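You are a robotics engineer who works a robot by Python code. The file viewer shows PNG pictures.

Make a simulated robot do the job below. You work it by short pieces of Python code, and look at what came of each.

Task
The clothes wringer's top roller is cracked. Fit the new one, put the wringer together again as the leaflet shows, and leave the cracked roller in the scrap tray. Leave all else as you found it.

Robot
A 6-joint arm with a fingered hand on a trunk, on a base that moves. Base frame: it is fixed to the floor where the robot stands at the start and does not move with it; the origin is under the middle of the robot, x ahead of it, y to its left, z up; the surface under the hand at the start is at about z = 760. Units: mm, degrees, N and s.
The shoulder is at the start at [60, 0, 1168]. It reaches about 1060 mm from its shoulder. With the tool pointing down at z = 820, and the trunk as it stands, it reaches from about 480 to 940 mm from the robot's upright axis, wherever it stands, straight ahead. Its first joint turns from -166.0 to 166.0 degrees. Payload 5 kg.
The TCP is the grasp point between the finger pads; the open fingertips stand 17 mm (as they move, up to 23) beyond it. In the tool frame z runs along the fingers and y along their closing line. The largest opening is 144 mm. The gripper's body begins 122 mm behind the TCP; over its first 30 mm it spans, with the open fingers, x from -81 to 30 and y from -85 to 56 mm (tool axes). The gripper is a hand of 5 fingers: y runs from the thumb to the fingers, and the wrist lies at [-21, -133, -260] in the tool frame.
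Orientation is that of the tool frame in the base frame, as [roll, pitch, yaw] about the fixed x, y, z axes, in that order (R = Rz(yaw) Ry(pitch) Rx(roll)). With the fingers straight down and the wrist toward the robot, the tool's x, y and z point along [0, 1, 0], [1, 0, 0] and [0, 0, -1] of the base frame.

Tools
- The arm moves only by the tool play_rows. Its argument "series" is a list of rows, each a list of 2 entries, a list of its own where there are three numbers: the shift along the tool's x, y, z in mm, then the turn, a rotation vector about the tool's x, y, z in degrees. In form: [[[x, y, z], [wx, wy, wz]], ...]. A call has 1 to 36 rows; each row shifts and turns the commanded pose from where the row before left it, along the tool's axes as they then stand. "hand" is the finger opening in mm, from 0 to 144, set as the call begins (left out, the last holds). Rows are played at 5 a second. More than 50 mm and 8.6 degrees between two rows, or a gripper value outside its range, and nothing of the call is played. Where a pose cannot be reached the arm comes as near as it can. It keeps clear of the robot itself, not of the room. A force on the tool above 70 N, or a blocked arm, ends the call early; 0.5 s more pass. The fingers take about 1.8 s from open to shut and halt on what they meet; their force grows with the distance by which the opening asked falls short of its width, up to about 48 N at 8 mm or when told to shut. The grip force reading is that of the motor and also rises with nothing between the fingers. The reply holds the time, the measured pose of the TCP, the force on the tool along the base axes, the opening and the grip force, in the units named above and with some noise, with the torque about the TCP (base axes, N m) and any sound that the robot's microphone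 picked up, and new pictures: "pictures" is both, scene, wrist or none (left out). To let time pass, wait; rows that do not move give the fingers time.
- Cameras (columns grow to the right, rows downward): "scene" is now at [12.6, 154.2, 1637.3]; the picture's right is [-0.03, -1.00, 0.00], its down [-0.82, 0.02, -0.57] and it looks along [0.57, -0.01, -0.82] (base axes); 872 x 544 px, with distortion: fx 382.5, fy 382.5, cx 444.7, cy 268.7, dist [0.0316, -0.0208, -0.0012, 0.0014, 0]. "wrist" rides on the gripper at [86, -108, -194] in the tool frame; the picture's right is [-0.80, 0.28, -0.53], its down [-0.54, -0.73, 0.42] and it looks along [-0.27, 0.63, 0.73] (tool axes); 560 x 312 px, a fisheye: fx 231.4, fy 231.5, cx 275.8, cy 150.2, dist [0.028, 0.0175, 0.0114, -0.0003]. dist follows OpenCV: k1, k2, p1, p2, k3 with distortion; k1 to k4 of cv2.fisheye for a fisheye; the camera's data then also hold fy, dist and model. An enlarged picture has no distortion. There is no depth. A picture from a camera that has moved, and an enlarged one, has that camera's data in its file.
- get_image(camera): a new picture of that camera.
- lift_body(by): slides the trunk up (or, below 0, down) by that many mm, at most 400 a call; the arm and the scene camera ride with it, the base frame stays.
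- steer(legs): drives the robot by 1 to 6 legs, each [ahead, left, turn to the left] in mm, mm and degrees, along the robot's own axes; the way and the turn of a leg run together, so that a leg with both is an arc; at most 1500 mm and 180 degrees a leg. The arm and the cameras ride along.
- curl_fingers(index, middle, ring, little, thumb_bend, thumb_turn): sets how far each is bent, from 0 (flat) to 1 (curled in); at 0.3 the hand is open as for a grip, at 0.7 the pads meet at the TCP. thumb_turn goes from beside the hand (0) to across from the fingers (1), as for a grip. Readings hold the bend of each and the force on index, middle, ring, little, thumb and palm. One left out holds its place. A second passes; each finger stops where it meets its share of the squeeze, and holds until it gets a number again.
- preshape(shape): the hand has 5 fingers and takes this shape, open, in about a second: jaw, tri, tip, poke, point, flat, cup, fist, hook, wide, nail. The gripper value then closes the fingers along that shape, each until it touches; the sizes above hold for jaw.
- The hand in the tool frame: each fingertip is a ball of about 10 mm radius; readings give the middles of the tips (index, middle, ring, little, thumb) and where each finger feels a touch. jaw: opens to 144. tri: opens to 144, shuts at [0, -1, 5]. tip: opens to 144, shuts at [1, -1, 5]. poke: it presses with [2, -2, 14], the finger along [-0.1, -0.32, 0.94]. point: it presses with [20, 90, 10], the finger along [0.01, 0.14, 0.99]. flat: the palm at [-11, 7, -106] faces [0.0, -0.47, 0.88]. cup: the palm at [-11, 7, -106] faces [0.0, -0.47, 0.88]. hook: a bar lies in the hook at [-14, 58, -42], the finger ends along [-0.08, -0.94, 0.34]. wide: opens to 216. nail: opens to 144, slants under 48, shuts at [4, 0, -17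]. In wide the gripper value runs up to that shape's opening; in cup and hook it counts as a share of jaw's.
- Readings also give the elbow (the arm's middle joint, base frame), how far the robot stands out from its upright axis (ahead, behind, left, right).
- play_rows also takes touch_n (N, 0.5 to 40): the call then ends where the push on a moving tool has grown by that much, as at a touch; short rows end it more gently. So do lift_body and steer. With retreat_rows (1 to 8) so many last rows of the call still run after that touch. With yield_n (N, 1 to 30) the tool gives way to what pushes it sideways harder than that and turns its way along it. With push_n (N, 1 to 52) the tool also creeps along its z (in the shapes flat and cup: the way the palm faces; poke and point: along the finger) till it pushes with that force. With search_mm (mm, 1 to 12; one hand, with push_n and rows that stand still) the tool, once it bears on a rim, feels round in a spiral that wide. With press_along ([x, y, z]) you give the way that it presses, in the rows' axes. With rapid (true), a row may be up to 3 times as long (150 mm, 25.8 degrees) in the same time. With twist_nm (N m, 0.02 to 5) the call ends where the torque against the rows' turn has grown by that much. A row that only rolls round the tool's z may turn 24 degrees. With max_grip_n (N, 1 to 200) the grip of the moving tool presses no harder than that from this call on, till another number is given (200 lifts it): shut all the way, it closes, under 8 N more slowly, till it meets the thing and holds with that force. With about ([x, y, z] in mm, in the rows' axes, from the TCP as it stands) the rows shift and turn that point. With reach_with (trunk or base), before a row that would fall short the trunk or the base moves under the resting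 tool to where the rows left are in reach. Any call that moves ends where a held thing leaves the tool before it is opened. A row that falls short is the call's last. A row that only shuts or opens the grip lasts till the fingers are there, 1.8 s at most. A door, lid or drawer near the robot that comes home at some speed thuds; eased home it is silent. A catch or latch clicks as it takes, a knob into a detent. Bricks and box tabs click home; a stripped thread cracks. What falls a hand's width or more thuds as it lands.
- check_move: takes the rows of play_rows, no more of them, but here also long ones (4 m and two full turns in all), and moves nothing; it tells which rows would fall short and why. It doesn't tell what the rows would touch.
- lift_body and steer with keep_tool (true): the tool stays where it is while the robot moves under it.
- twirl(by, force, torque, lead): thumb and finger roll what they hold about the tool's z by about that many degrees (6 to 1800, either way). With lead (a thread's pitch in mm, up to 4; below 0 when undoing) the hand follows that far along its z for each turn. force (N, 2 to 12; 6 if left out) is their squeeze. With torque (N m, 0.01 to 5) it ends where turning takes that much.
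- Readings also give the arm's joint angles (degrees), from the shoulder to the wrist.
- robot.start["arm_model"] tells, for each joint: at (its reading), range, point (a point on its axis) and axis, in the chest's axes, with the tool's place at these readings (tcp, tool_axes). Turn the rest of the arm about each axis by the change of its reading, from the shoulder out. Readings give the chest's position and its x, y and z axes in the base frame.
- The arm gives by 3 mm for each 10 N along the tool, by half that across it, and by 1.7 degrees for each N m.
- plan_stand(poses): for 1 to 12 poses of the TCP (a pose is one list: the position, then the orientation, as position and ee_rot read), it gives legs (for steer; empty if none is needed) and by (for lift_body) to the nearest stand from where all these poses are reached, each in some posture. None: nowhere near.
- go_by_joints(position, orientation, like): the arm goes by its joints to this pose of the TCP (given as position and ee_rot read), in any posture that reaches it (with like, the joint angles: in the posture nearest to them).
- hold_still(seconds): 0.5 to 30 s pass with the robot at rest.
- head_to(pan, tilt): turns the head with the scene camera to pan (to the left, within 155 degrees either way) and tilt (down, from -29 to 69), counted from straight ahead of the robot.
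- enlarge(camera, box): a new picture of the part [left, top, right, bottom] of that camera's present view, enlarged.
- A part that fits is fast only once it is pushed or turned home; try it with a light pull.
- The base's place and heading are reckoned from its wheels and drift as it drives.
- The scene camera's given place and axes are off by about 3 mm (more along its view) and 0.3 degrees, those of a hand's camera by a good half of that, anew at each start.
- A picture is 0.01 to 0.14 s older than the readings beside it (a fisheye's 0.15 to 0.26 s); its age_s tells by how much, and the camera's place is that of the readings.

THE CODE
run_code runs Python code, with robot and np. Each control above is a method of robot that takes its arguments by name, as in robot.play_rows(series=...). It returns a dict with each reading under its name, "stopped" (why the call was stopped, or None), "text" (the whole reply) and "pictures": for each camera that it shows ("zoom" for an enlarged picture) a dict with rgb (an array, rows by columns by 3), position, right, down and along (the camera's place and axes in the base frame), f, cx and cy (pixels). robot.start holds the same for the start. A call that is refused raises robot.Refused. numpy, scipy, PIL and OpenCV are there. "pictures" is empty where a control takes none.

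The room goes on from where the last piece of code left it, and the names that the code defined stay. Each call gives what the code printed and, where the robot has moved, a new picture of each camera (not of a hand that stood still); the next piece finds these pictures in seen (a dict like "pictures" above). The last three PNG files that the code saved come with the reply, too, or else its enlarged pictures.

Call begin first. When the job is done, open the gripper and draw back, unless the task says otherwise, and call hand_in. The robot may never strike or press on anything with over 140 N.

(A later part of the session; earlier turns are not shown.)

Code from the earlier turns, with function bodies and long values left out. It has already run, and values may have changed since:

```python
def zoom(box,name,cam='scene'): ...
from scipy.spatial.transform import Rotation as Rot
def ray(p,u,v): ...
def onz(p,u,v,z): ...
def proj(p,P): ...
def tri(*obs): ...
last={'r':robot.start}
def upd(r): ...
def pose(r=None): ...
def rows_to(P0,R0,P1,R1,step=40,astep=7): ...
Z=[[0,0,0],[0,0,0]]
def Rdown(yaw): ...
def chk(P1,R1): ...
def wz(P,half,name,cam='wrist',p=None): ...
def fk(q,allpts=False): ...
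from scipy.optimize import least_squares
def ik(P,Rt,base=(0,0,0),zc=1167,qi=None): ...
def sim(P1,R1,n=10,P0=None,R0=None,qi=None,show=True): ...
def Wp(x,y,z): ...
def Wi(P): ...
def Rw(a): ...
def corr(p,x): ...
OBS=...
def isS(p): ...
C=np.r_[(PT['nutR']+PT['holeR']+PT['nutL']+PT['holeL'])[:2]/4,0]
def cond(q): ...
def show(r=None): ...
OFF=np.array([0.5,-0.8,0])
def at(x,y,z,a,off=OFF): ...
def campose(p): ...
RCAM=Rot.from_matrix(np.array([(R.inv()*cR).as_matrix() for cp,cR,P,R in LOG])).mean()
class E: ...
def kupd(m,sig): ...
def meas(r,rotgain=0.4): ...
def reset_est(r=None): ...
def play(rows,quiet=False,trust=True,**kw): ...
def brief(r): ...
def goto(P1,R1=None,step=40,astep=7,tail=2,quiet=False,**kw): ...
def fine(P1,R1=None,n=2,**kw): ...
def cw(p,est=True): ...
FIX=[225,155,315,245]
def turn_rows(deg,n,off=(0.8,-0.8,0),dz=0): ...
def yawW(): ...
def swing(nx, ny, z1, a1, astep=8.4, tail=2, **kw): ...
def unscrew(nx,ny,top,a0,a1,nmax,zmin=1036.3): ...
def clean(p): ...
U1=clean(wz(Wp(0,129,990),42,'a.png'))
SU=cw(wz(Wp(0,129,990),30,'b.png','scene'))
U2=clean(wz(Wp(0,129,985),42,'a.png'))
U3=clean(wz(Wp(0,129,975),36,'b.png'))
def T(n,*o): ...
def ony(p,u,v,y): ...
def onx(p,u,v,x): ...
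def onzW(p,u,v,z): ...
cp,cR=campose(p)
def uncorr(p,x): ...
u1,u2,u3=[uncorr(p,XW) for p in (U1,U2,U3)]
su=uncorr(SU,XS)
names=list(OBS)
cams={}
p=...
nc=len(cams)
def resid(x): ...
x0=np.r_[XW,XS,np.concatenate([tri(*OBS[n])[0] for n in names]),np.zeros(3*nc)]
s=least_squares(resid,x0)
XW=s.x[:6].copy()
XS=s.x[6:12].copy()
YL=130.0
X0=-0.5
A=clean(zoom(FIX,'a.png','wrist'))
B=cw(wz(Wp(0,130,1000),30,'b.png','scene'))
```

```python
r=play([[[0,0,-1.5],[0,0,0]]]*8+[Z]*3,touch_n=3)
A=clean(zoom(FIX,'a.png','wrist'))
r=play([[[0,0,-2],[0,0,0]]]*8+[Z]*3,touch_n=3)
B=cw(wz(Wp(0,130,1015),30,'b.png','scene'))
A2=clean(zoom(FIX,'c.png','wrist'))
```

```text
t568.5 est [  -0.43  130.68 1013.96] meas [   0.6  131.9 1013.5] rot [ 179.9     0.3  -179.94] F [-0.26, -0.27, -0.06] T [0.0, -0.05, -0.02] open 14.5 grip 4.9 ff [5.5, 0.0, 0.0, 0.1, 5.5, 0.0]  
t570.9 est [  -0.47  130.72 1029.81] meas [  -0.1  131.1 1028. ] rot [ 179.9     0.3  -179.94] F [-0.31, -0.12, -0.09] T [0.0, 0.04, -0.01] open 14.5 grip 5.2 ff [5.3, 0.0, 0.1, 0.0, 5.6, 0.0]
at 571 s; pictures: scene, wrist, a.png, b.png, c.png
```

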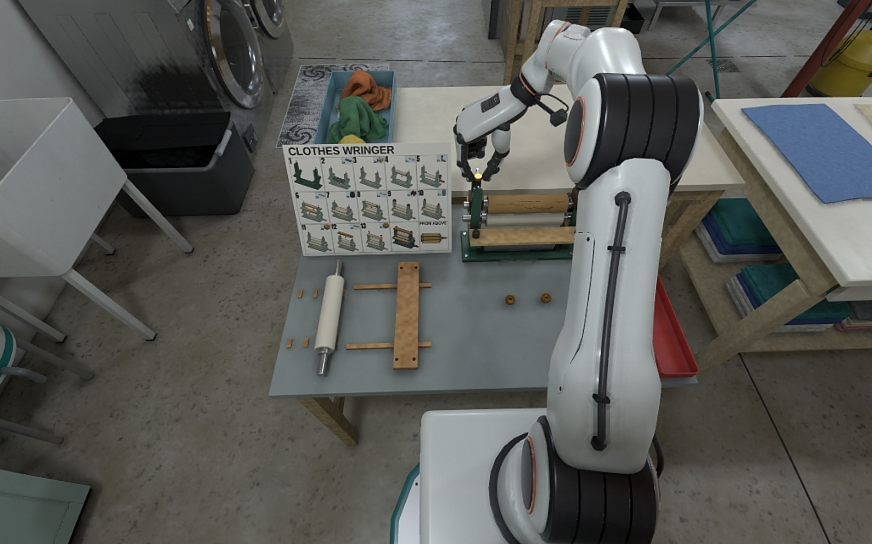

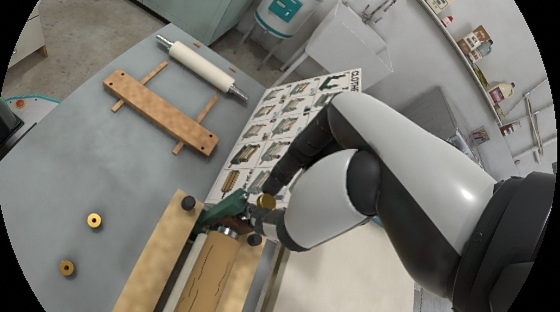

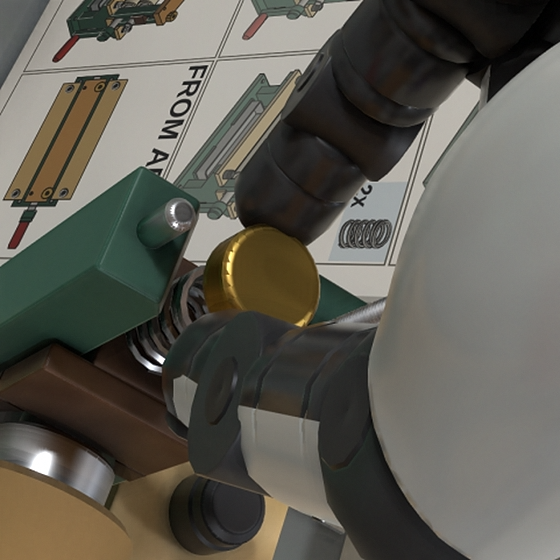

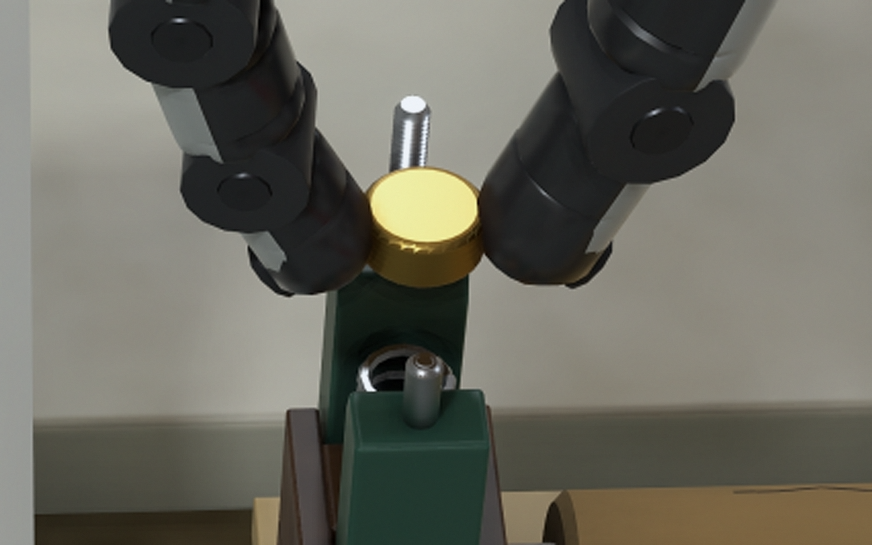

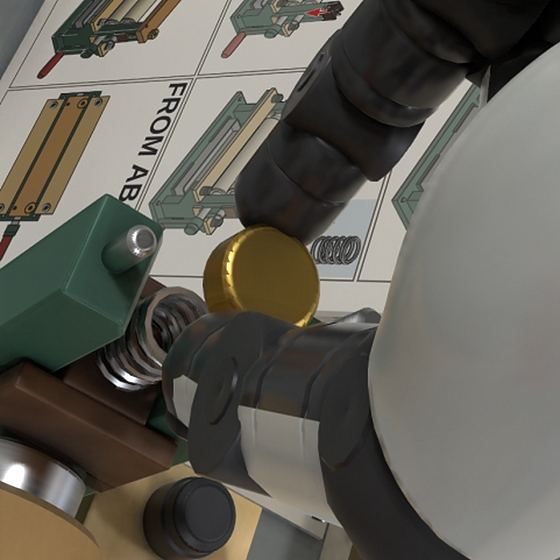

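```python
r=goto(E.P+[0,0,45],step=12)
q=sim(*at(-100,200,1420,180),n=4)
print(chk(*at(-100,200,1420,180))[:60])
r=goto(*at(-100,200,1420,180),step=30)
r=upd(robot.head_to(pan=10,tilt=35))
B=cw(wz(E.P,45,'b.png','scene'))
print(Wi(B['position']))
```

```text
t572.5 est [  -0.58  130.72 1074.99] meas [  -0.7  130.8 1076.1] rot [ 179.9     0.3  -179.94] F [-0.11, -0.23, -0.14] T [-0.02, 0.02, -0.02] open 14.5 grip 4.6 ff [5.4, 0.0, 0.0, 0.0, 5.5, 0.0]  
[[   5.   33.   65.    4.  105. -133.    0.]
 [   4.   28.   61.   -1.  114. -131.    0.]
 [   2.   27.   51.   -7.  127. -130.    0.]
 [   1.   32.   29.  -20.  149. -134.    0.]]
every row is in reach
fingertips at the last pose, as now be
t576.7 est [ -99.87  201.01 1419.44] meas [-100.7  200.8 1418.6] rot [ 180.     -0.2  -180.04] F [-0.38, -0.18, 0.28] T [0.03, -0.05, -0.03] open 14.5 grip 4.7 ff [5.3, 0.0, 0.1, 0.1, 5.3, 0.1]  
[-662.33  242.04 1665.08]
at 578 s; pictures: scene, wrist, b.png
```

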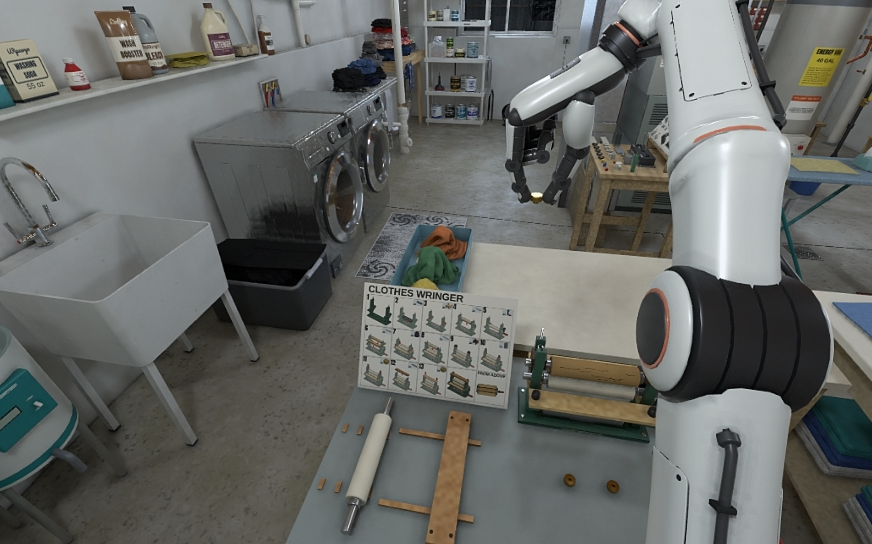

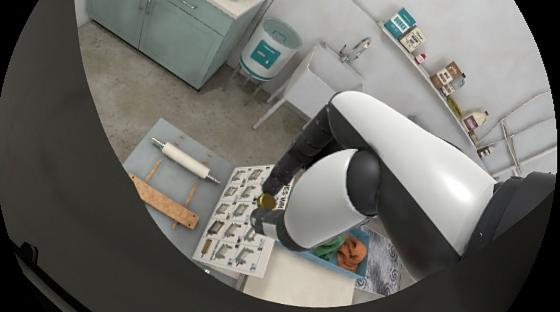

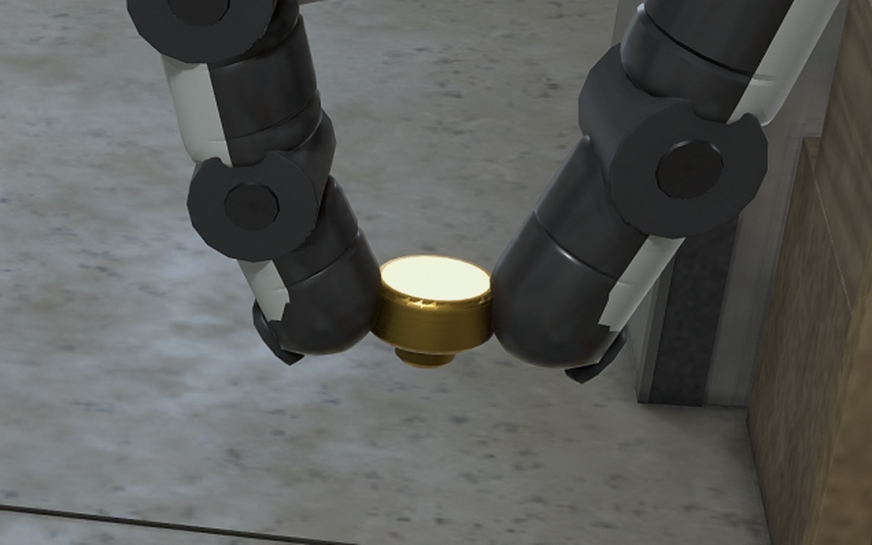

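```python
r=upd(robot.head_to(pan=-1.5,tilt=55))
r=goto(*at(-200,180,1100,180),step=30)
q=sim(*at(-275,175,778,180),n=3)
r=goto(*at(-275,175,800,180),step=30)
r=fine(*at(-275,175,786,180),n=1)
r=goto(*at(-275,175,770,180),step=0.8,touch_n=1.5); show()
r=play([Z]*4,trust=False)
A=clean(zoom(FIX,'a.png','wrist'))
B=cw(wz(Wp(-275,175,770),30,'b.png','scene'))
```

```text
t582.9 est [-199.23  180.63 1100.27] meas [-199.3  181.  1100.7] rot [ 180.     -0.1  -180.04] F [-0.07, 0.11, -0.65] T [-0.01, -0.05, 0.01] open 14.5 grip 5.1 ff [5.2, 0.0, 0.0, 0.0, 5.3, 0.0]  
[[   4.   12.  121.   25.   69. -141.    0.]
 [   4.   22.  127.   38.   56. -153.    0.]
 [   5.   37.  128.   55.   47. -170.    0.]]
t585.7 est [-274.73  175.68  800.  ] meas [-274.2  175.9  800.7] rot [-179.9     0.1  -180.04] F [-0.21, -0.1, -1.38] T [0.01, 0.01, 0.0] open 14.5 grip 4.9 ff [5.1, 0.1, 0.1, 0.0, 5.2, 0.1]  
t586.5 est [-274.16  175.68  785.79] meas [-273.2  175.2  784.6] rot [-179.9     0.1  -180.04] F [0.3, 0.1, -0.88] T [0.0, 0.03, 0.01] open 14.5 grip 4.9 ff [5.1, 0.0, 0.1, 0.0, 5.1, 0.0]  
t589.5 est [-274.33  175.74  778.02] meas [-273.8  175.3  778. ] rot [-179.9     0.1  -180.04] F [-0.3, 0.9, 0.2] T [-0.01, -0.01, -0.01] open 14.5 grip 5.3 ff [5.4, 0.0, 0.1, 0.1, 5.6, 0.0] STOP: stopped in row 13: the force on the tool changed by as much as was asked; the commanded pose now lies on the row's line, as far along as the tool got 
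W [-273.77  175.34  778.  ] yaw -180.0 tips [1.4, 16.1, 6.3] [-0.2, -21.6, 4.1] touch [[-0.9, 8.2, 5.9], None, None, None, [-1.3, -11.2, 3.8]] mean None q [4.9, 37.0, 0.0, 128.3, 54.8, 47.2, -169.8]
t590.4 est [-274.33  175.74  778.02] meas [-273.6  175.4  778.1] rot [-179.9     0.1  -180.04] F [0.32, 0.27, -0.06] T [-0.01, -0.04, -0.02] open 14.5 grip 4.9 ff [5.4, 0.0, 0.1, 0.0, 5.5, 0.0]
at 590 s; pictures: scene, wrist, a.png, b.png
```

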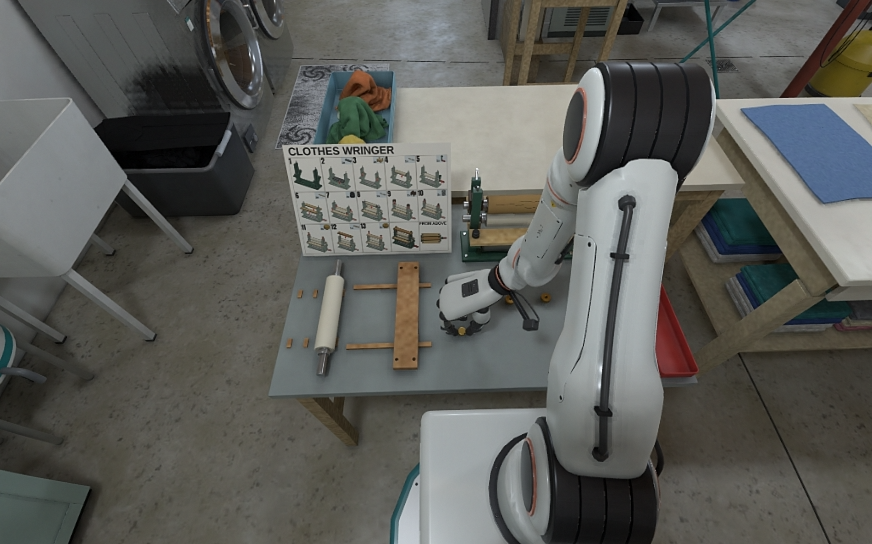

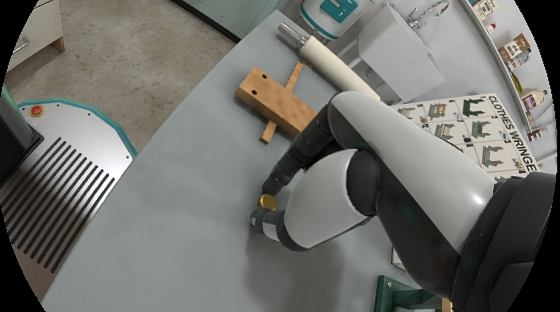

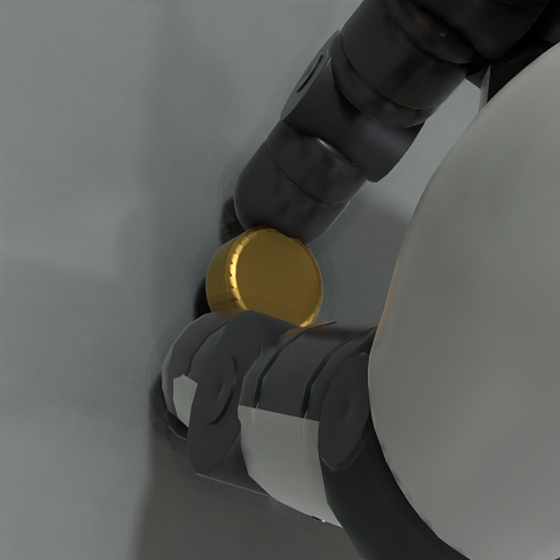

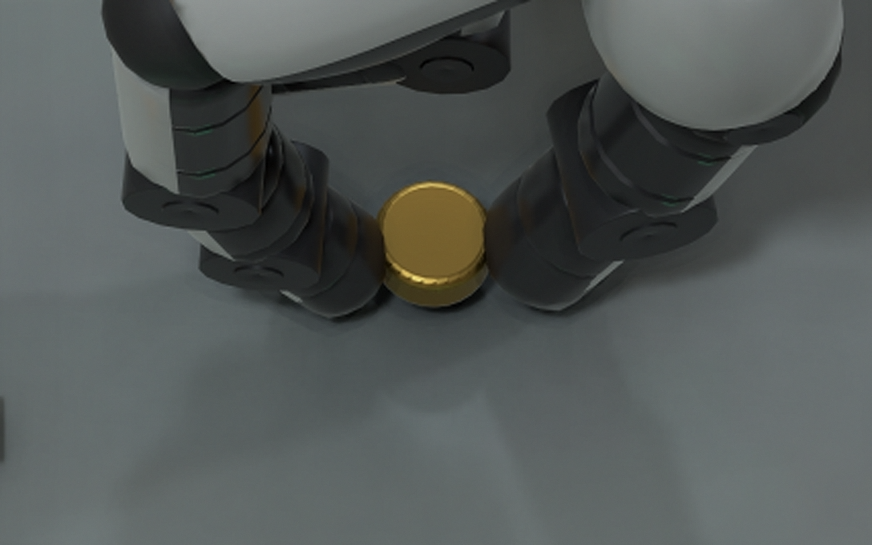

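```python
r=play([Z]*3,hand=22)
A=clean(zoom(FIX,'a.png','wrist'))
r=play([Z]*3,hand=36)
CAPLtab=(clean(zoom(FIX,'c.png','wrist')),E.P.copy(),E.R)
r=goto(E.P+[0,0,40],step=8)
B=cw(wz(Wp(-275,175,770),30,'b.png','scene'))
```

```text
t592.1 est [-274.16  175.69  778.06] meas [-273.7  175.3  778.2] rot [-179.9     0.1  -180.04] F [0.08, 0.11, 0.02] T [0.0, 0.0, 0.03] open 20.9 grip 0.1 ff [0.1, 0.0, 0.1, 0.1, 0.1, 0.0]  
t593.5 est [-274.16  175.69  778.06] meas [-273.7  175.3  778.2] rot [-179.9     0.1  -180.04] F [0.04, 0.0, -0.14] T [-0.01, -0.04, -0.01] open 32.3 grip 0.0 ff [0.1, 0.0, 0.0, 0.1, 0.1, 0.0]  
t595.0 est [-273.82  175.57  818.47] meas [-273.2  175.1  818.9] rot [-179.9     0.2  -180.04] F [0.08, 0.12, 0.44] T [-0.02, 0.04, 0.01] open 32.3 grip 0.1 ff [0.0, 0.1, 0.1, 0.0, 0.1, 0.0]
at 595 s; pictures: scene, wrist, a.png, c.png, b.png
```

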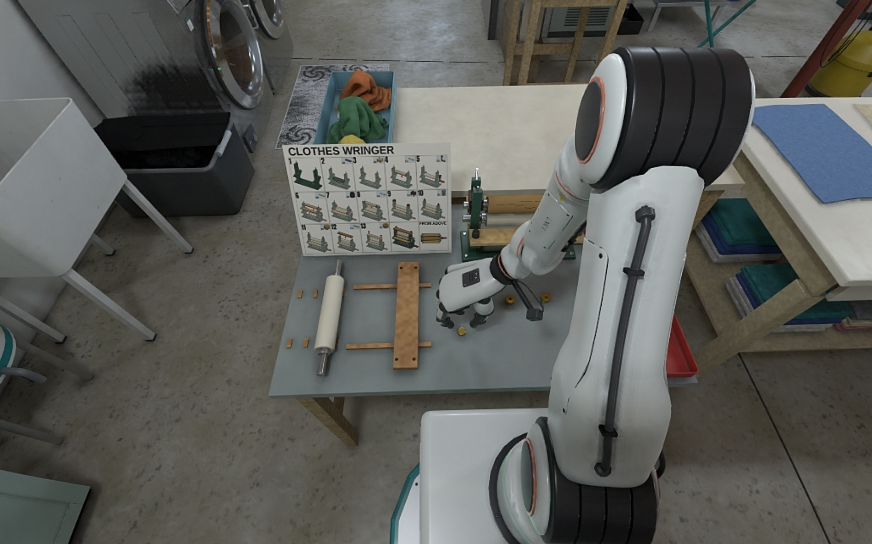

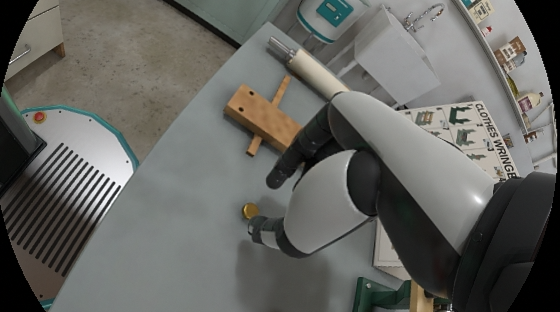

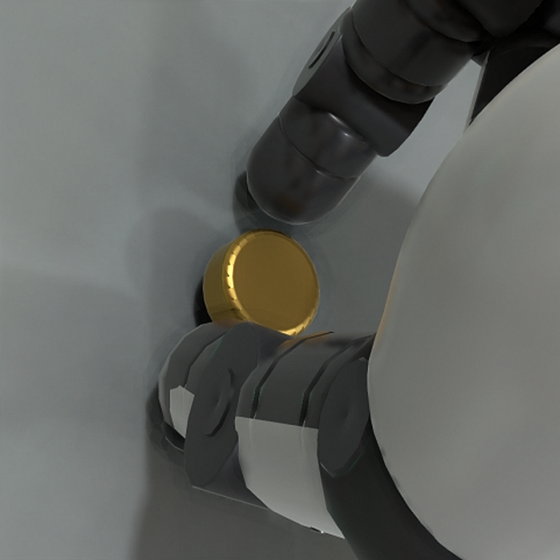

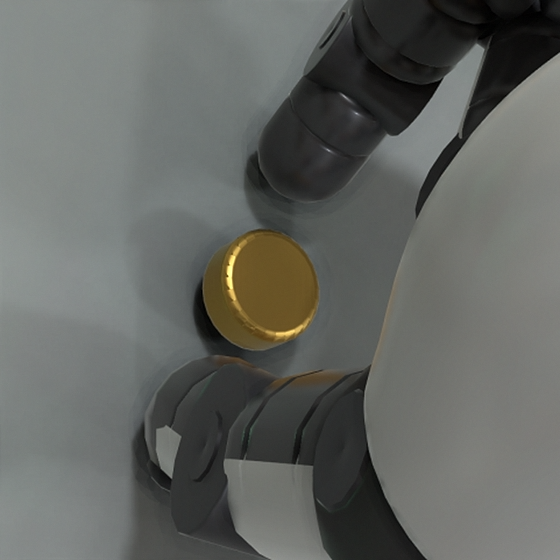

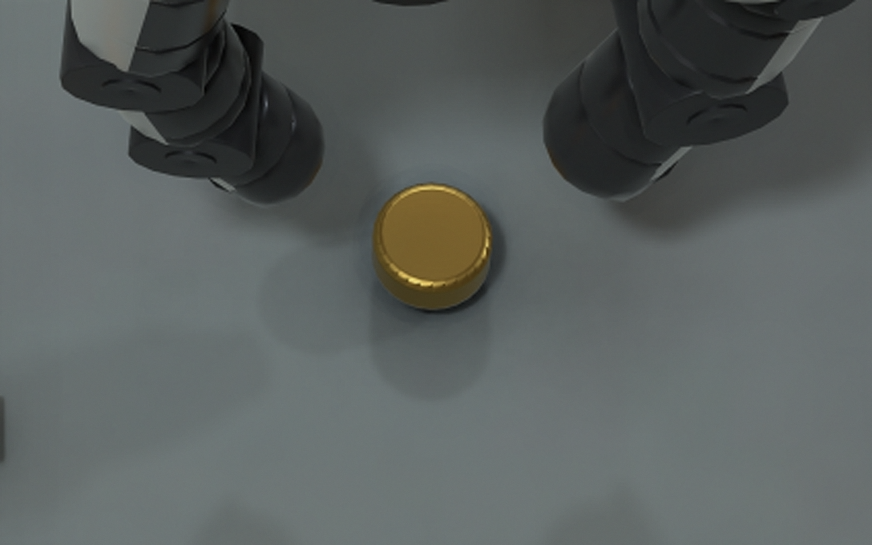

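```python
r=goto(*at(-220,150,1080,170))
r=goto(*at(10,-190,1075,130))
r=fine(*at(25,-190,1060,130),n=2)
R1=clean(wz(Wp(0,-129,985),40,'a.png'))
SR=cw(wz(Wp(0,-129,985),32,'c.png','scene'))
r=goto(*at(-30,-130,1075,60))
r=fine(*at(-30,-110,1060,0),n=2)
R2=clean(wz(Wp(0,-129,985),42,'b.png'))
```

```text
t596.9 est [-219.52  150.45 1078.78] meas [-220.1  150.4 1077.6] rot [ 179.9    -0.1  -189.84] F [-0.03, -0.07, 1.62] T [-0.01, -0.03, 0.03] open 32.3 grip 0.0 ff [0.0, 0.0, 0.0, 0.0, 0.0, 0.0]  
t600.3 est [  11.76 -190.03 1076.92] meas [  12.3 -190.7 1077.2] rot [-180.      0.    130.06] F [0.53, -0.24, 0.04] T [-0.02, 0.03, -0.02] open 32.1 grip 0.1 ff [0.0, 0.0, 0.1, 0.0, 0.0, 0.0]  
t602.1 est [  25.76 -190.01 1059.58] meas [  25.6 -191.1 1058. ] rot [-180.      0.    130.06] F [0.12, -0.16, -0.29] T [0.01, 0.03, 0.0] open 32.1 grip 0.1 ff [0.0, 0.0, 0.0, 0.1, 0.0, 0.0]  
t605.5 est [ -29.25 -131.08 1075.19] meas [ -29.8 -131.9 1075.1] rot [179.9    0.    59.86] F [-0.04, -0.2, -0.23] T [0.01, 0.01, 0.01] open 32.1 grip 0.0 ff [0.0, 0.1, 0.1, 0.0, 0.0, 0.0]  
t609.1 est [ -30.5 -110.8 1060. ] meas [ -30.8 -110.7 1059.2] rot [179.9    0.1    0.06] F [-0.42, -0.23, -0.39] T [0.0, 0.01, 0.0] open 32.1 grip 0.1 ff [0.0, 0.0, 0.1, 0.0, 0.0, 0.0]
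at 609 s; pictures: scene, wrist, a.png, c.png, b.png
```

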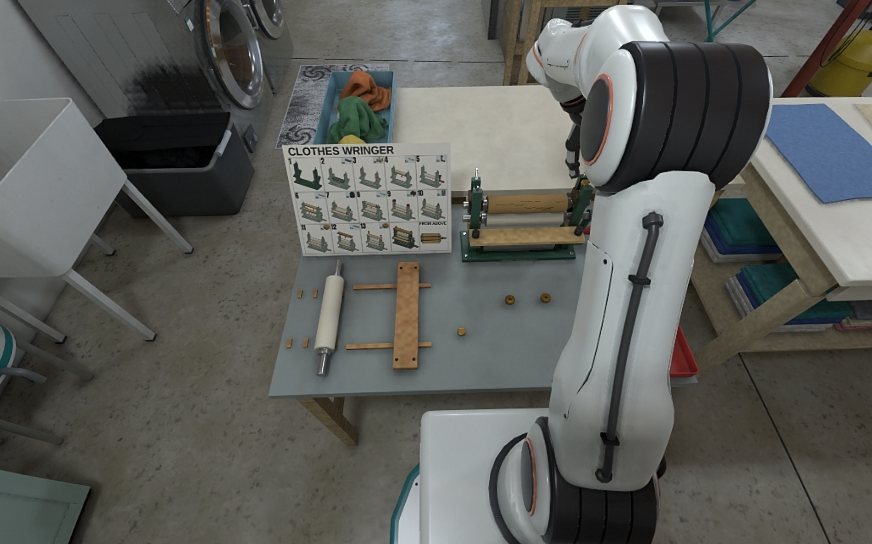

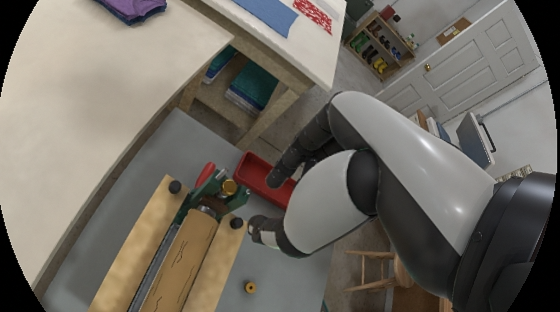

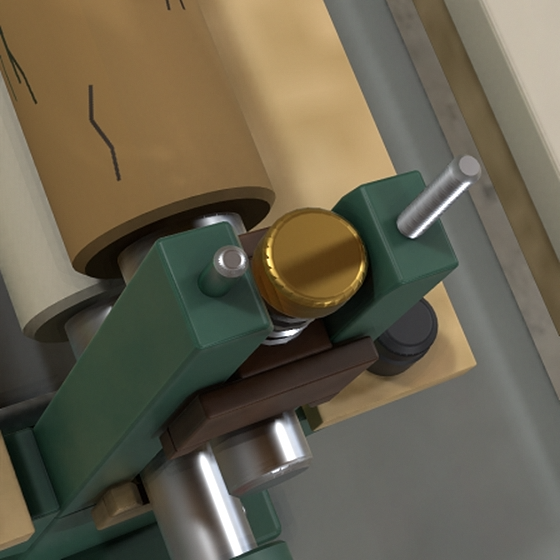

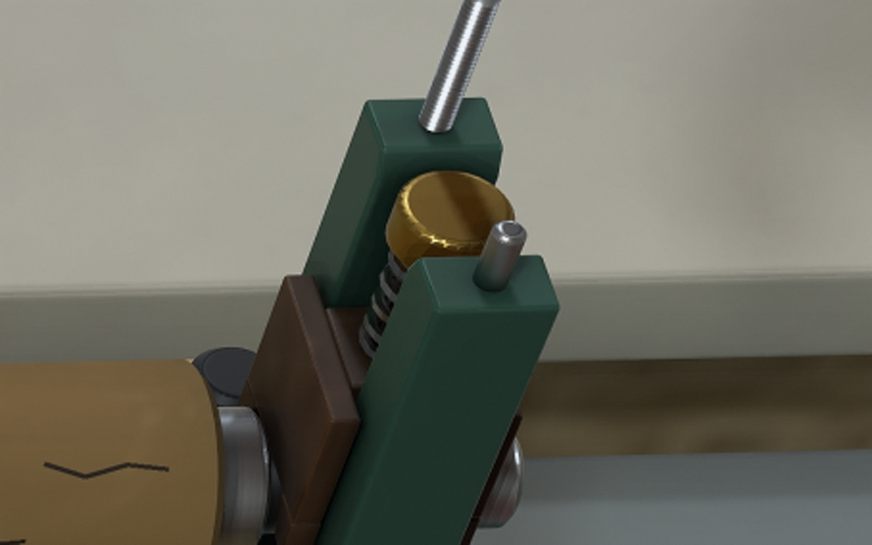

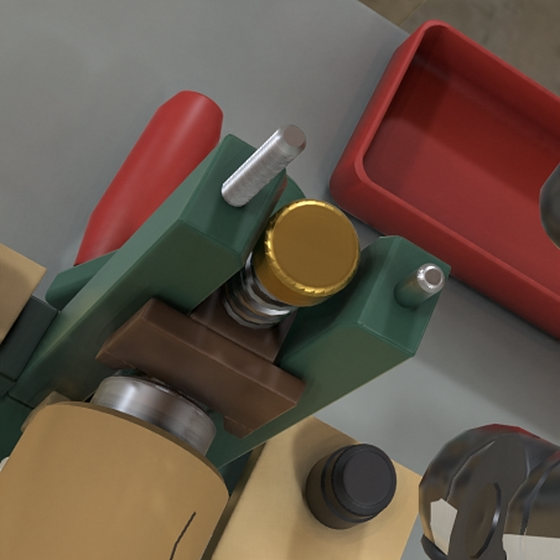

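```python
T('cap',(R1,317,254),(R2,314,244));T('cap',(R1,317,254),(R2,314,244),(SR,458,208))
T('stud',(R1,469,165),(R2,293,137));T('pin',(R1,231,261),(R2,431,277))
T('ifl b in',(R2,139,315),(SR,288,276));T('ifl f in',(R2,295,406),(SR,334,421))
T('ifl b post',(R2,153,296),(SR,313,275));T('ifl f post',(R2,305,385),(SR,360,420))
print('outer fl',[onzW(R1,u,v,967) for u,v in [(207,421),(379,360),(369,337),(197,397)]])
print('roller end top',onx(SR,192,359,10),onx(SR,215,420,-10), 'collar',onx(SR,245,407,5),onx(SR,268,450,-10))
print('body top',ony(R1,243,377,-140),ony(R1,331,347,-140))
```

```text
cap [   0.3 -129.6 1000.9] [1.4, 1.4]
cap [   0.2 -129.7  999.6] [1.3, 1.7, 0.8]
stud [  19.3 -129.6 1032.7] [1.1, 1.1]
pin [ -20.5 -129.7 1014. ] [1.2, 1.2]
ifl b in [  20.  -114.3  964.7] [0.9, 0.9]
ifl f in [ -17.9 -113.4  965.6] [0.5, 0.5]
ifl b post [  19.6 -118.8  965.4] [1.1, 1.1]
ifl f post [ -17.9 -118.2  965.8] [0.7, 0.7]
outer fl [array([ -19.56, -146.18,  967.  ]), array([  17.91, -146.29,  967.  ]), array([  17.81, -140.88,  967.  ]), array([ -19.7 , -141.02,  967.  ])]
roller end top [ 10.   -96.29 954.1 ] [-10.   -95.1  958.54] collar [   5.   -106.94  946.5 ] [ -10.   -106.82  950.56]
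body top [  -9.56 -140.    965.81] [   9.82 -140.    965.61]
at 609 s; pictures: none, as the robot has not moved
```

```python
r=fine(*at(-0.3,-129.4,1052,0),n=2,hand=40)
r=goto(*at(-0.3,-129.4,1022,0),step=4,touch_n=2)
r=fine(*at(-0.3,-129.4,1022,0),n=1)
A=clean(zoom(FIX,'c.png','wrist'))
print(proj(A,[Wp(0,-129.4,1000.6),Wp(19.3,-129.3,1031.6),Wp(-20.5,-129.3,1013.6)]))
r=goto(*at(-0.3,-129.4,1002.0,0),step=3,touch_n=2)
A=clean(zoom(FIX,'a.png','wrist'))
print(proj(A,[Wp(0,-129.4,1000.6),Wp(19.3,-129.3,1031.6),Wp(-20.5,-129.3,1013.6)]))
```

```text
t610.9 est [  -0.91 -130.27 1051.81] meas [  -1.  -131.2 1050.5] rot [180.     0.2   -0.04] F [0.2, 0.01, 0.14] T [-0.01, 0.02, 0.01] open 36.6 grip 0.1 ff [0.0, 0.0, 0.0, 0.0, 0.0, 0.1]  
t613.1 est [  -0.88 -130.07 1021.97] meas [  -2.  -129.4 1021.2] rot [179.9   -0.3    0.06] F [-0.07, -0.1, 0.07] T [0.01, 0.01, -0.02] open 36.6 grip 0.0 ff [0.0, 0.0, 0.0, 0.1, 0.0, 0.1]  
t614.0 est [  -0.8 -130.2 1022. ] meas [  -1.9 -129.4 1021.3] rot [179.9   -0.3    0.06] F [0.07, -0.19, -0.17] T [-0.01, 0.02, 0.0] open 36.6 grip 0.0 ff [0.1, 0.0, 0.0, 0.0, 0.0, 0.0]  
[[220.09 297.1 ]
 [214.1  195.19]
 [345.05 332.95]]
t616.0 est [  -0.69 -130.   1001.99] meas [  -1.2 -128.9 1001.5] rot [-180.      0.3     0.06] F [-0.06, -0.35, 0.01] T [-0.01, -0.03, 0.04] open 36.6 grip 0.1 ff [0.0, 0.0, 0.0, 0.0, 0.0, 0.0]  
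[[275.34 267.74]
 [277.21 155.2 ]
 [409.03 305.61]]
at 616 s; pictures: scene, wrist, c.png, a.png
```

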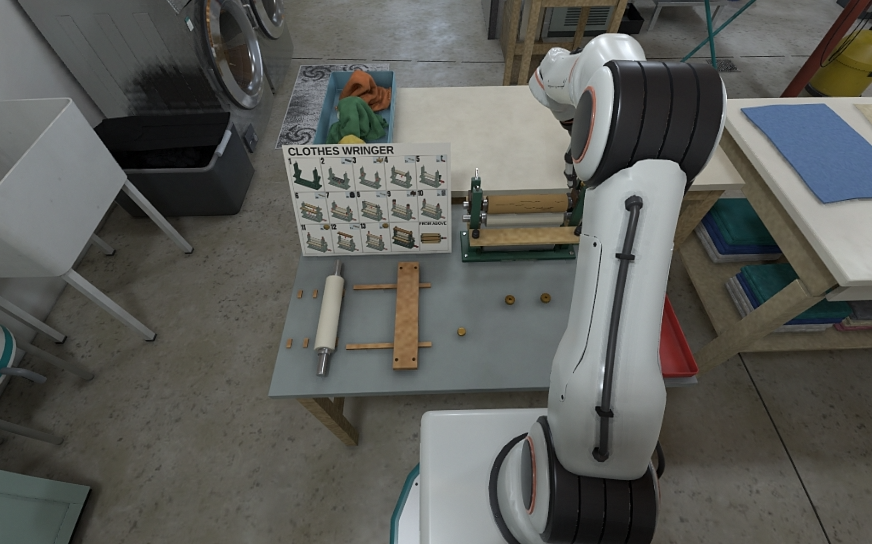

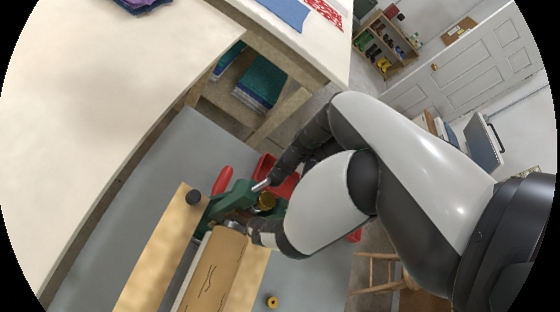

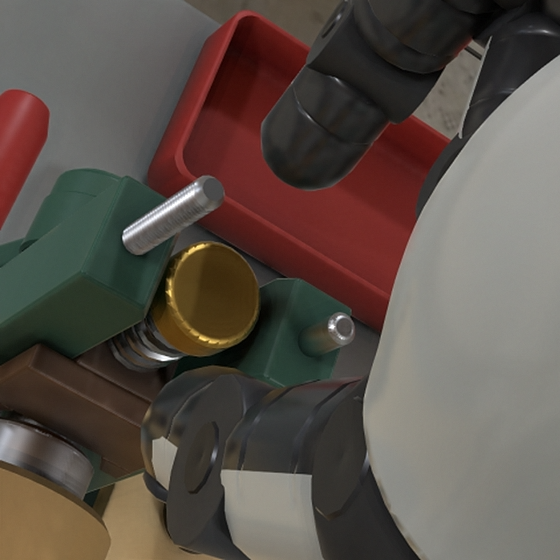

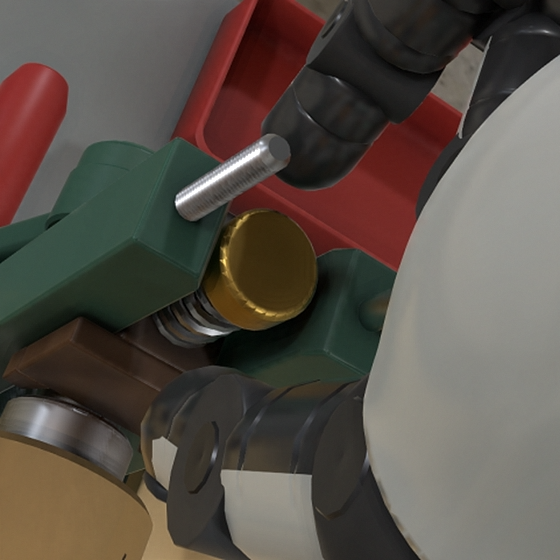

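```python
r=play([[[1.2,0.3,0],[0,0,0]],Z,Z],trust=False)
r=play([Z]*3,hand=0,max_grip_n=5,trust=False); show()
CAPR0=(clean(zoom(FIX,'a.png','wrist')),E.P.copy(),E.R)
r=play([[[0,0,-1.5],[0,0,0]]]*8+[Z]*3,touch_n=3)
r=play([[[0,0,-2],[0,0,0]]]*8+[Z]*3,touch_n=3); show()
A=clean(zoom(FIX,'c.png','wrist'))
```

```text
t616.7 est [   0.51 -130.3  1001.99] meas [   0.2 -130.3 1001.8] rot [-179.9     0.3     0.06] F [-0.55, 0.43, 0.26] T [0.02, -0.01, 0.0] open 36.6 grip 0.0 ff [0.0, 0.1, 0.1, 0.0, 0.0, 0.0]  
t618.6 est [   0.51 -130.3  1001.99] meas [   0.3 -130.2 1001.8] rot [-180.      0.3     0.06] F [-0.16, -0.1, 0.51] T [0.01, -0.02, 0.01] open 11.1 grip 4.8 ff [6.8, 0.1, 0.1, 0.0, 6.8, 0.1]  
W [   0.27 -130.19 1001.8 ] yaw 0.1 tips [0.8, 15.7, 5.9] [-0.5, -21.6, 5.5] touch [[-1.1, 8.0, 7.4], None, None, None, [-1.0, -12.2, 4.1]] mean [-0.16, -0.1, 0.51] q [6.5, 36.8, 0.0, 82.2, -62.8, 74.8, 82.4]
t621.0 est [   0.75 -130.39 1014.12] meas [   0.2 -131.6 1014. ] rot [-180.      0.3     0.06] F [0.28, -0.03, -0.18] T [-0.03, -0.01, 0.01] open 11.1 grip 4.8 ff [6.7, 0.0, 0.1, 0.0, 6.8, 0.0]  
t623.4 est [   0.74 -130.38 1030.16] meas [   0.8 -130.9 1030.5] rot [-180.      0.3     0.06] F [-0.44, -0.22, -0.12] T [0.0, -0.04, -0.01] open 11.1 grip 4.9 ff [6.7, 0.0, 0.0, 0.1, 6.8, 0.0]  
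W [   0.78 -130.88 1030.5 ] yaw 0.1 tips [0.8, 15.7, 5.9] [-0.5, -21.6, 5.5] touch [[-1.1, 7.6, 7.5], None, None, None, [-0.9, -13.5, 4.0]] mean [-0.44, -0.22, -0.12] q [6.5, 34.9, 0.0, 81.0, -62.8, 77.7, 79.1]
at 623 s; pictures: scene, wrist, a.png, c.png
```

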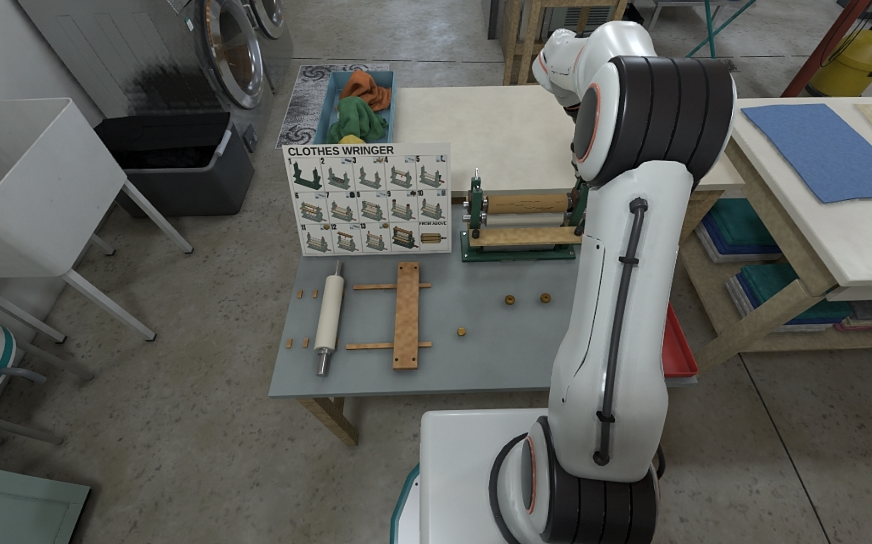

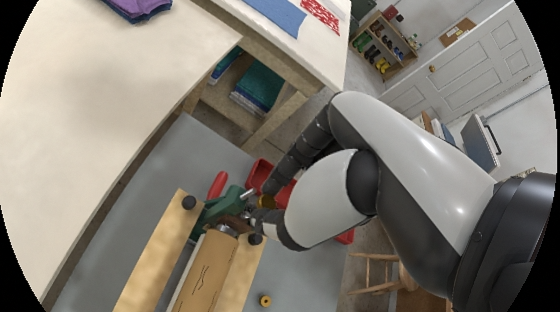

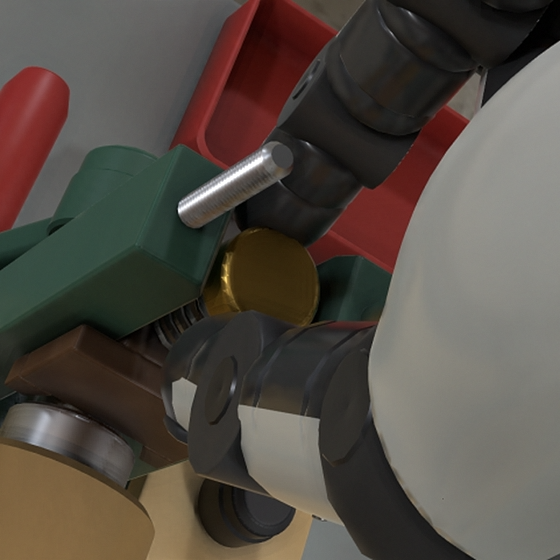

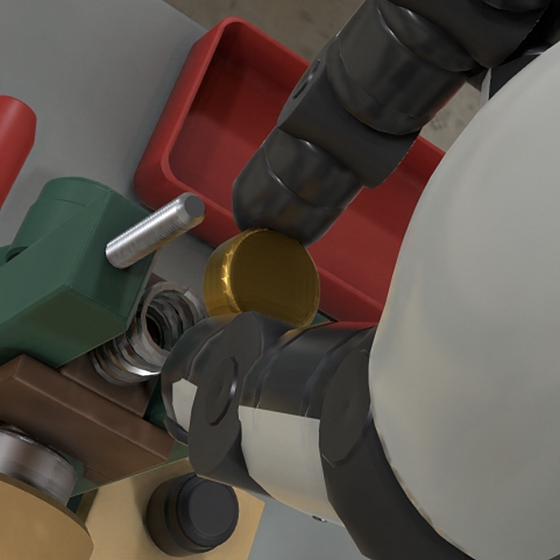

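```python
def setdown(x,y,a,zpre,zmin,touch=1.5,off=OFF):
    r=goto(*at(x,y,zpre+14,a,off),step=30)
    r=fine(*at(x,y,zpre,a,off),n=1)
    r=goto(*at(x,y,zmin,a,off),step=0.8,touch_n=touch)
    r=play([Z]*4,trust=False); show()
    return r
r=goto(E.P+[0,0,45],step=12)
r=goto(*at(-220,-150,1060,0),step=30)
q=sim(*at(-280,-150,778,0),n=3)
r=setdown(-280,-150,0,786,772)
A=clean(zoom(FIX,'a.png','wrist'))
```

```text
t624.8 est [   0.82 -130.33 1075.1 ] meas [   0.9 -130.6 1075.7] rot [-180.      0.3     0.06] F [-0.12, 0.16, 0.0] T [-0.03, -0.01, 0.01] open 11.1 grip 4.8 ff [6.6, 0.0, 0.1, 0.1, 6.8, 0.0]  
t627.6 est [-220.59 -150.82 1059.36] meas [-221.1 -150.8 1059.1] rot [-179.9    -0.1     0.16] F [-0.32, -0.25, -0.24] T [0.01, -0.02, 0.0] open 11.1 grip 5.0 ff [6.6, 0.0, 0.1, 0.1, 6.8, 0.0]  
[[  14.    9.  131.  -69.   53.  104.    0.]
 [  15.   20.  135.  -82.   44.  126.    0.]
 [  15.   35.  134. -102.   41.  151.    0.]]
t630.1 est [-279.45 -149.73  799.82] meas [-278.7 -148.9  798.8] rot [-179.8    -0.1    -0.44] F [-0.02, -0.33, -0.54] T [-0.04, -0.02, 0.0] open 9.4 grip 5.3 ff [6.1, 0.1, 0.0, 0.0, 6.2, 0.0]  
t631.0 est [-281.1  -150.32  785.54] meas [-282.6 -149.1  784.3] rot [-179.7    -0.1    -0.04] F [0.38, -0.16, -0.22] T [0.0, -0.01, 0.04] open 9.4 grip 5.2 ff [6.0, 0.0, 0.0, 0.1, 6.2, 0.1]  
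t633.4 est [-280.81 -150.55  779.03] meas [-281.6 -150.8  779. ] rot [-179.8    -0.1    -0.04] F [-0.4, 0.4, 0.3] T [-0.01, 0.05, 0.02] open 9.4 grip 4.7 ff [7.1, 0.1, 0.0, 0.0, 6.3, 0.0] STOP: stopped in row 10: the force on the tool changed by as much as was asked; the commanded pose now lies on the row's line, as far along as the tool got 
t634.3 est [-280.81 -150.55  779.03] meas [-281.6 -150.7  779. ] rot [-179.8    -0.1    -0.04] F [0.13, -0.15, 1.06] T [-0.02, 0.0, -0.02] open 9.4 grip 5.0 ff [7.1, 0.0, 0.1, 0.0, 6.4, 0.0]  
W [-281.58 -150.69  779.  ] yaw -0.0 tips [0.7, 14.6, 7.3] [0.0, -20.9, 5.0] touch [[0.1, 9.9, 8.0], None, None, None, [0.5, -11.9, 5.4]] mean [0.13, -0.15, 1.06] q [15.5, 34.7, 0.0, 134.7, -102.2, 40.9, 151.8]
at 634 s; pictures: scene, wrist, a.png
```

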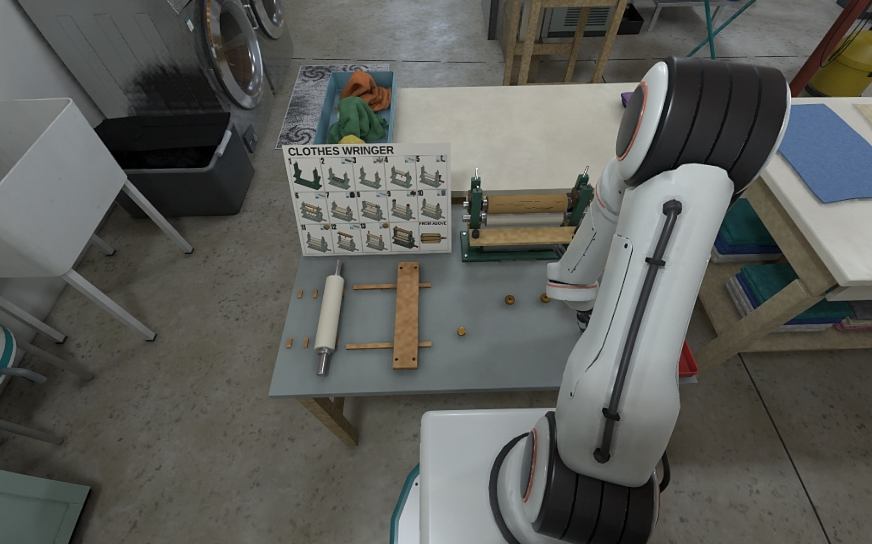

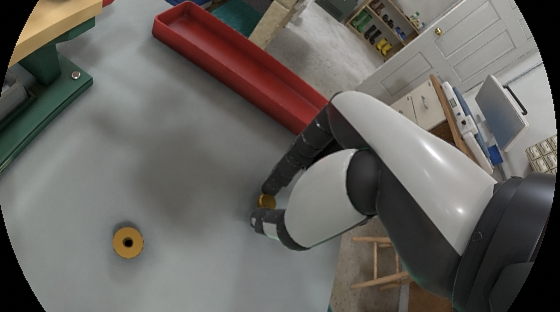

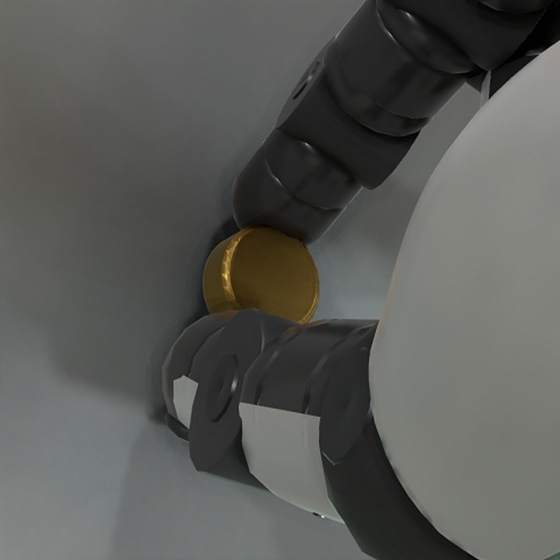

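```python
r=play([Z]*3,hand=22)
r=play([Z]*3,hand=36)
CAPRtab=(clean(zoom(FIX,'c.png','wrist')),E.P.copy(),E.R)
r=goto(E.P+[0,0,40],step=8)
r=goto(*at(-220,-150,1065,0))
r=fine(*at(-30,-110,1060,0),n=2)
R3=clean(wz(Wp(0,-129,985),36,'a.png'))
r=fine(*at(-55,-165,1060,10),n=2)
R4=clean(wz(Wp(0,-129,985),36,'b.png'))
```

```text
t636.1 est [-280.99 -150.48  778.49] meas [-281.6 -150.7  778.7] rot [-179.7    -0.1    -0.04] F [-0.26, 0.05, 0.34] T [0.0, 0.0, 0.04] open 22.0 grip 0.1 ff [0.1, 0.0, 0.0, 0.0, 0.1, 0.0]  
t637.3 est [-280.99 -150.48  778.49] meas [-281.7 -150.7  778.7] rot [-179.8    -0.1    -0.04] F [0.14, -0.32, 0.27] T [0.0, -0.02, 0.01] open 34.8 grip 0.1 ff [0.1, 0.1, 0.0, 0.0, 0.1, 0.0]  
t638.9 est [-281.12 -150.47  819.24] meas [-281.7 -150.1  820.1] rot [-179.8    -0.1    -0.14] F [0.05, 0.29, 0.16] T [-0.03, 0.01, -0.01] open 34.8 grip 0.1 ff [0.0, 0.0, 0.0, 0.0, 0.0, 0.0]  
t640.9 est [-220.73 -150.03 1064.98] meas [-220.5 -149.  1064.3] rot [180.    -0.1   -0.04] F [-0.16, 0.16, 1.0] T [-0.04, 0.0, 0.02] open 34.9 grip 0.0 ff [0.1, 0.0, 0.0, 0.0, 0.1, 0.0]  
t643.6 est [ -30.42 -110.43 1059.83] meas [ -30.5 -110.3 1059.5] rot [180.    -0.1   -0.04] F [0.13, -0.14, -0.11] T [0.0, 0.01, -0.02] open 35.7 grip 0.1 ff [0.0, 0.0, 0.1, 0.1, 0.1, 0.0]  
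t646.2 est [ -55.39 -165.77 1059.97] meas [ -55.4 -165.5 1060.4] rot [179.6    0.    10.06] F [0.01, -0.1, 0.08] T [0.02, -0.01, 0.0] open 35.7 grip 0.1 ff [0.1, 0.1, 0.0, 0.0, 0.0, 0.0]
at 646 s; pictures: scene, wrist, c.png, a.png, b.png
```

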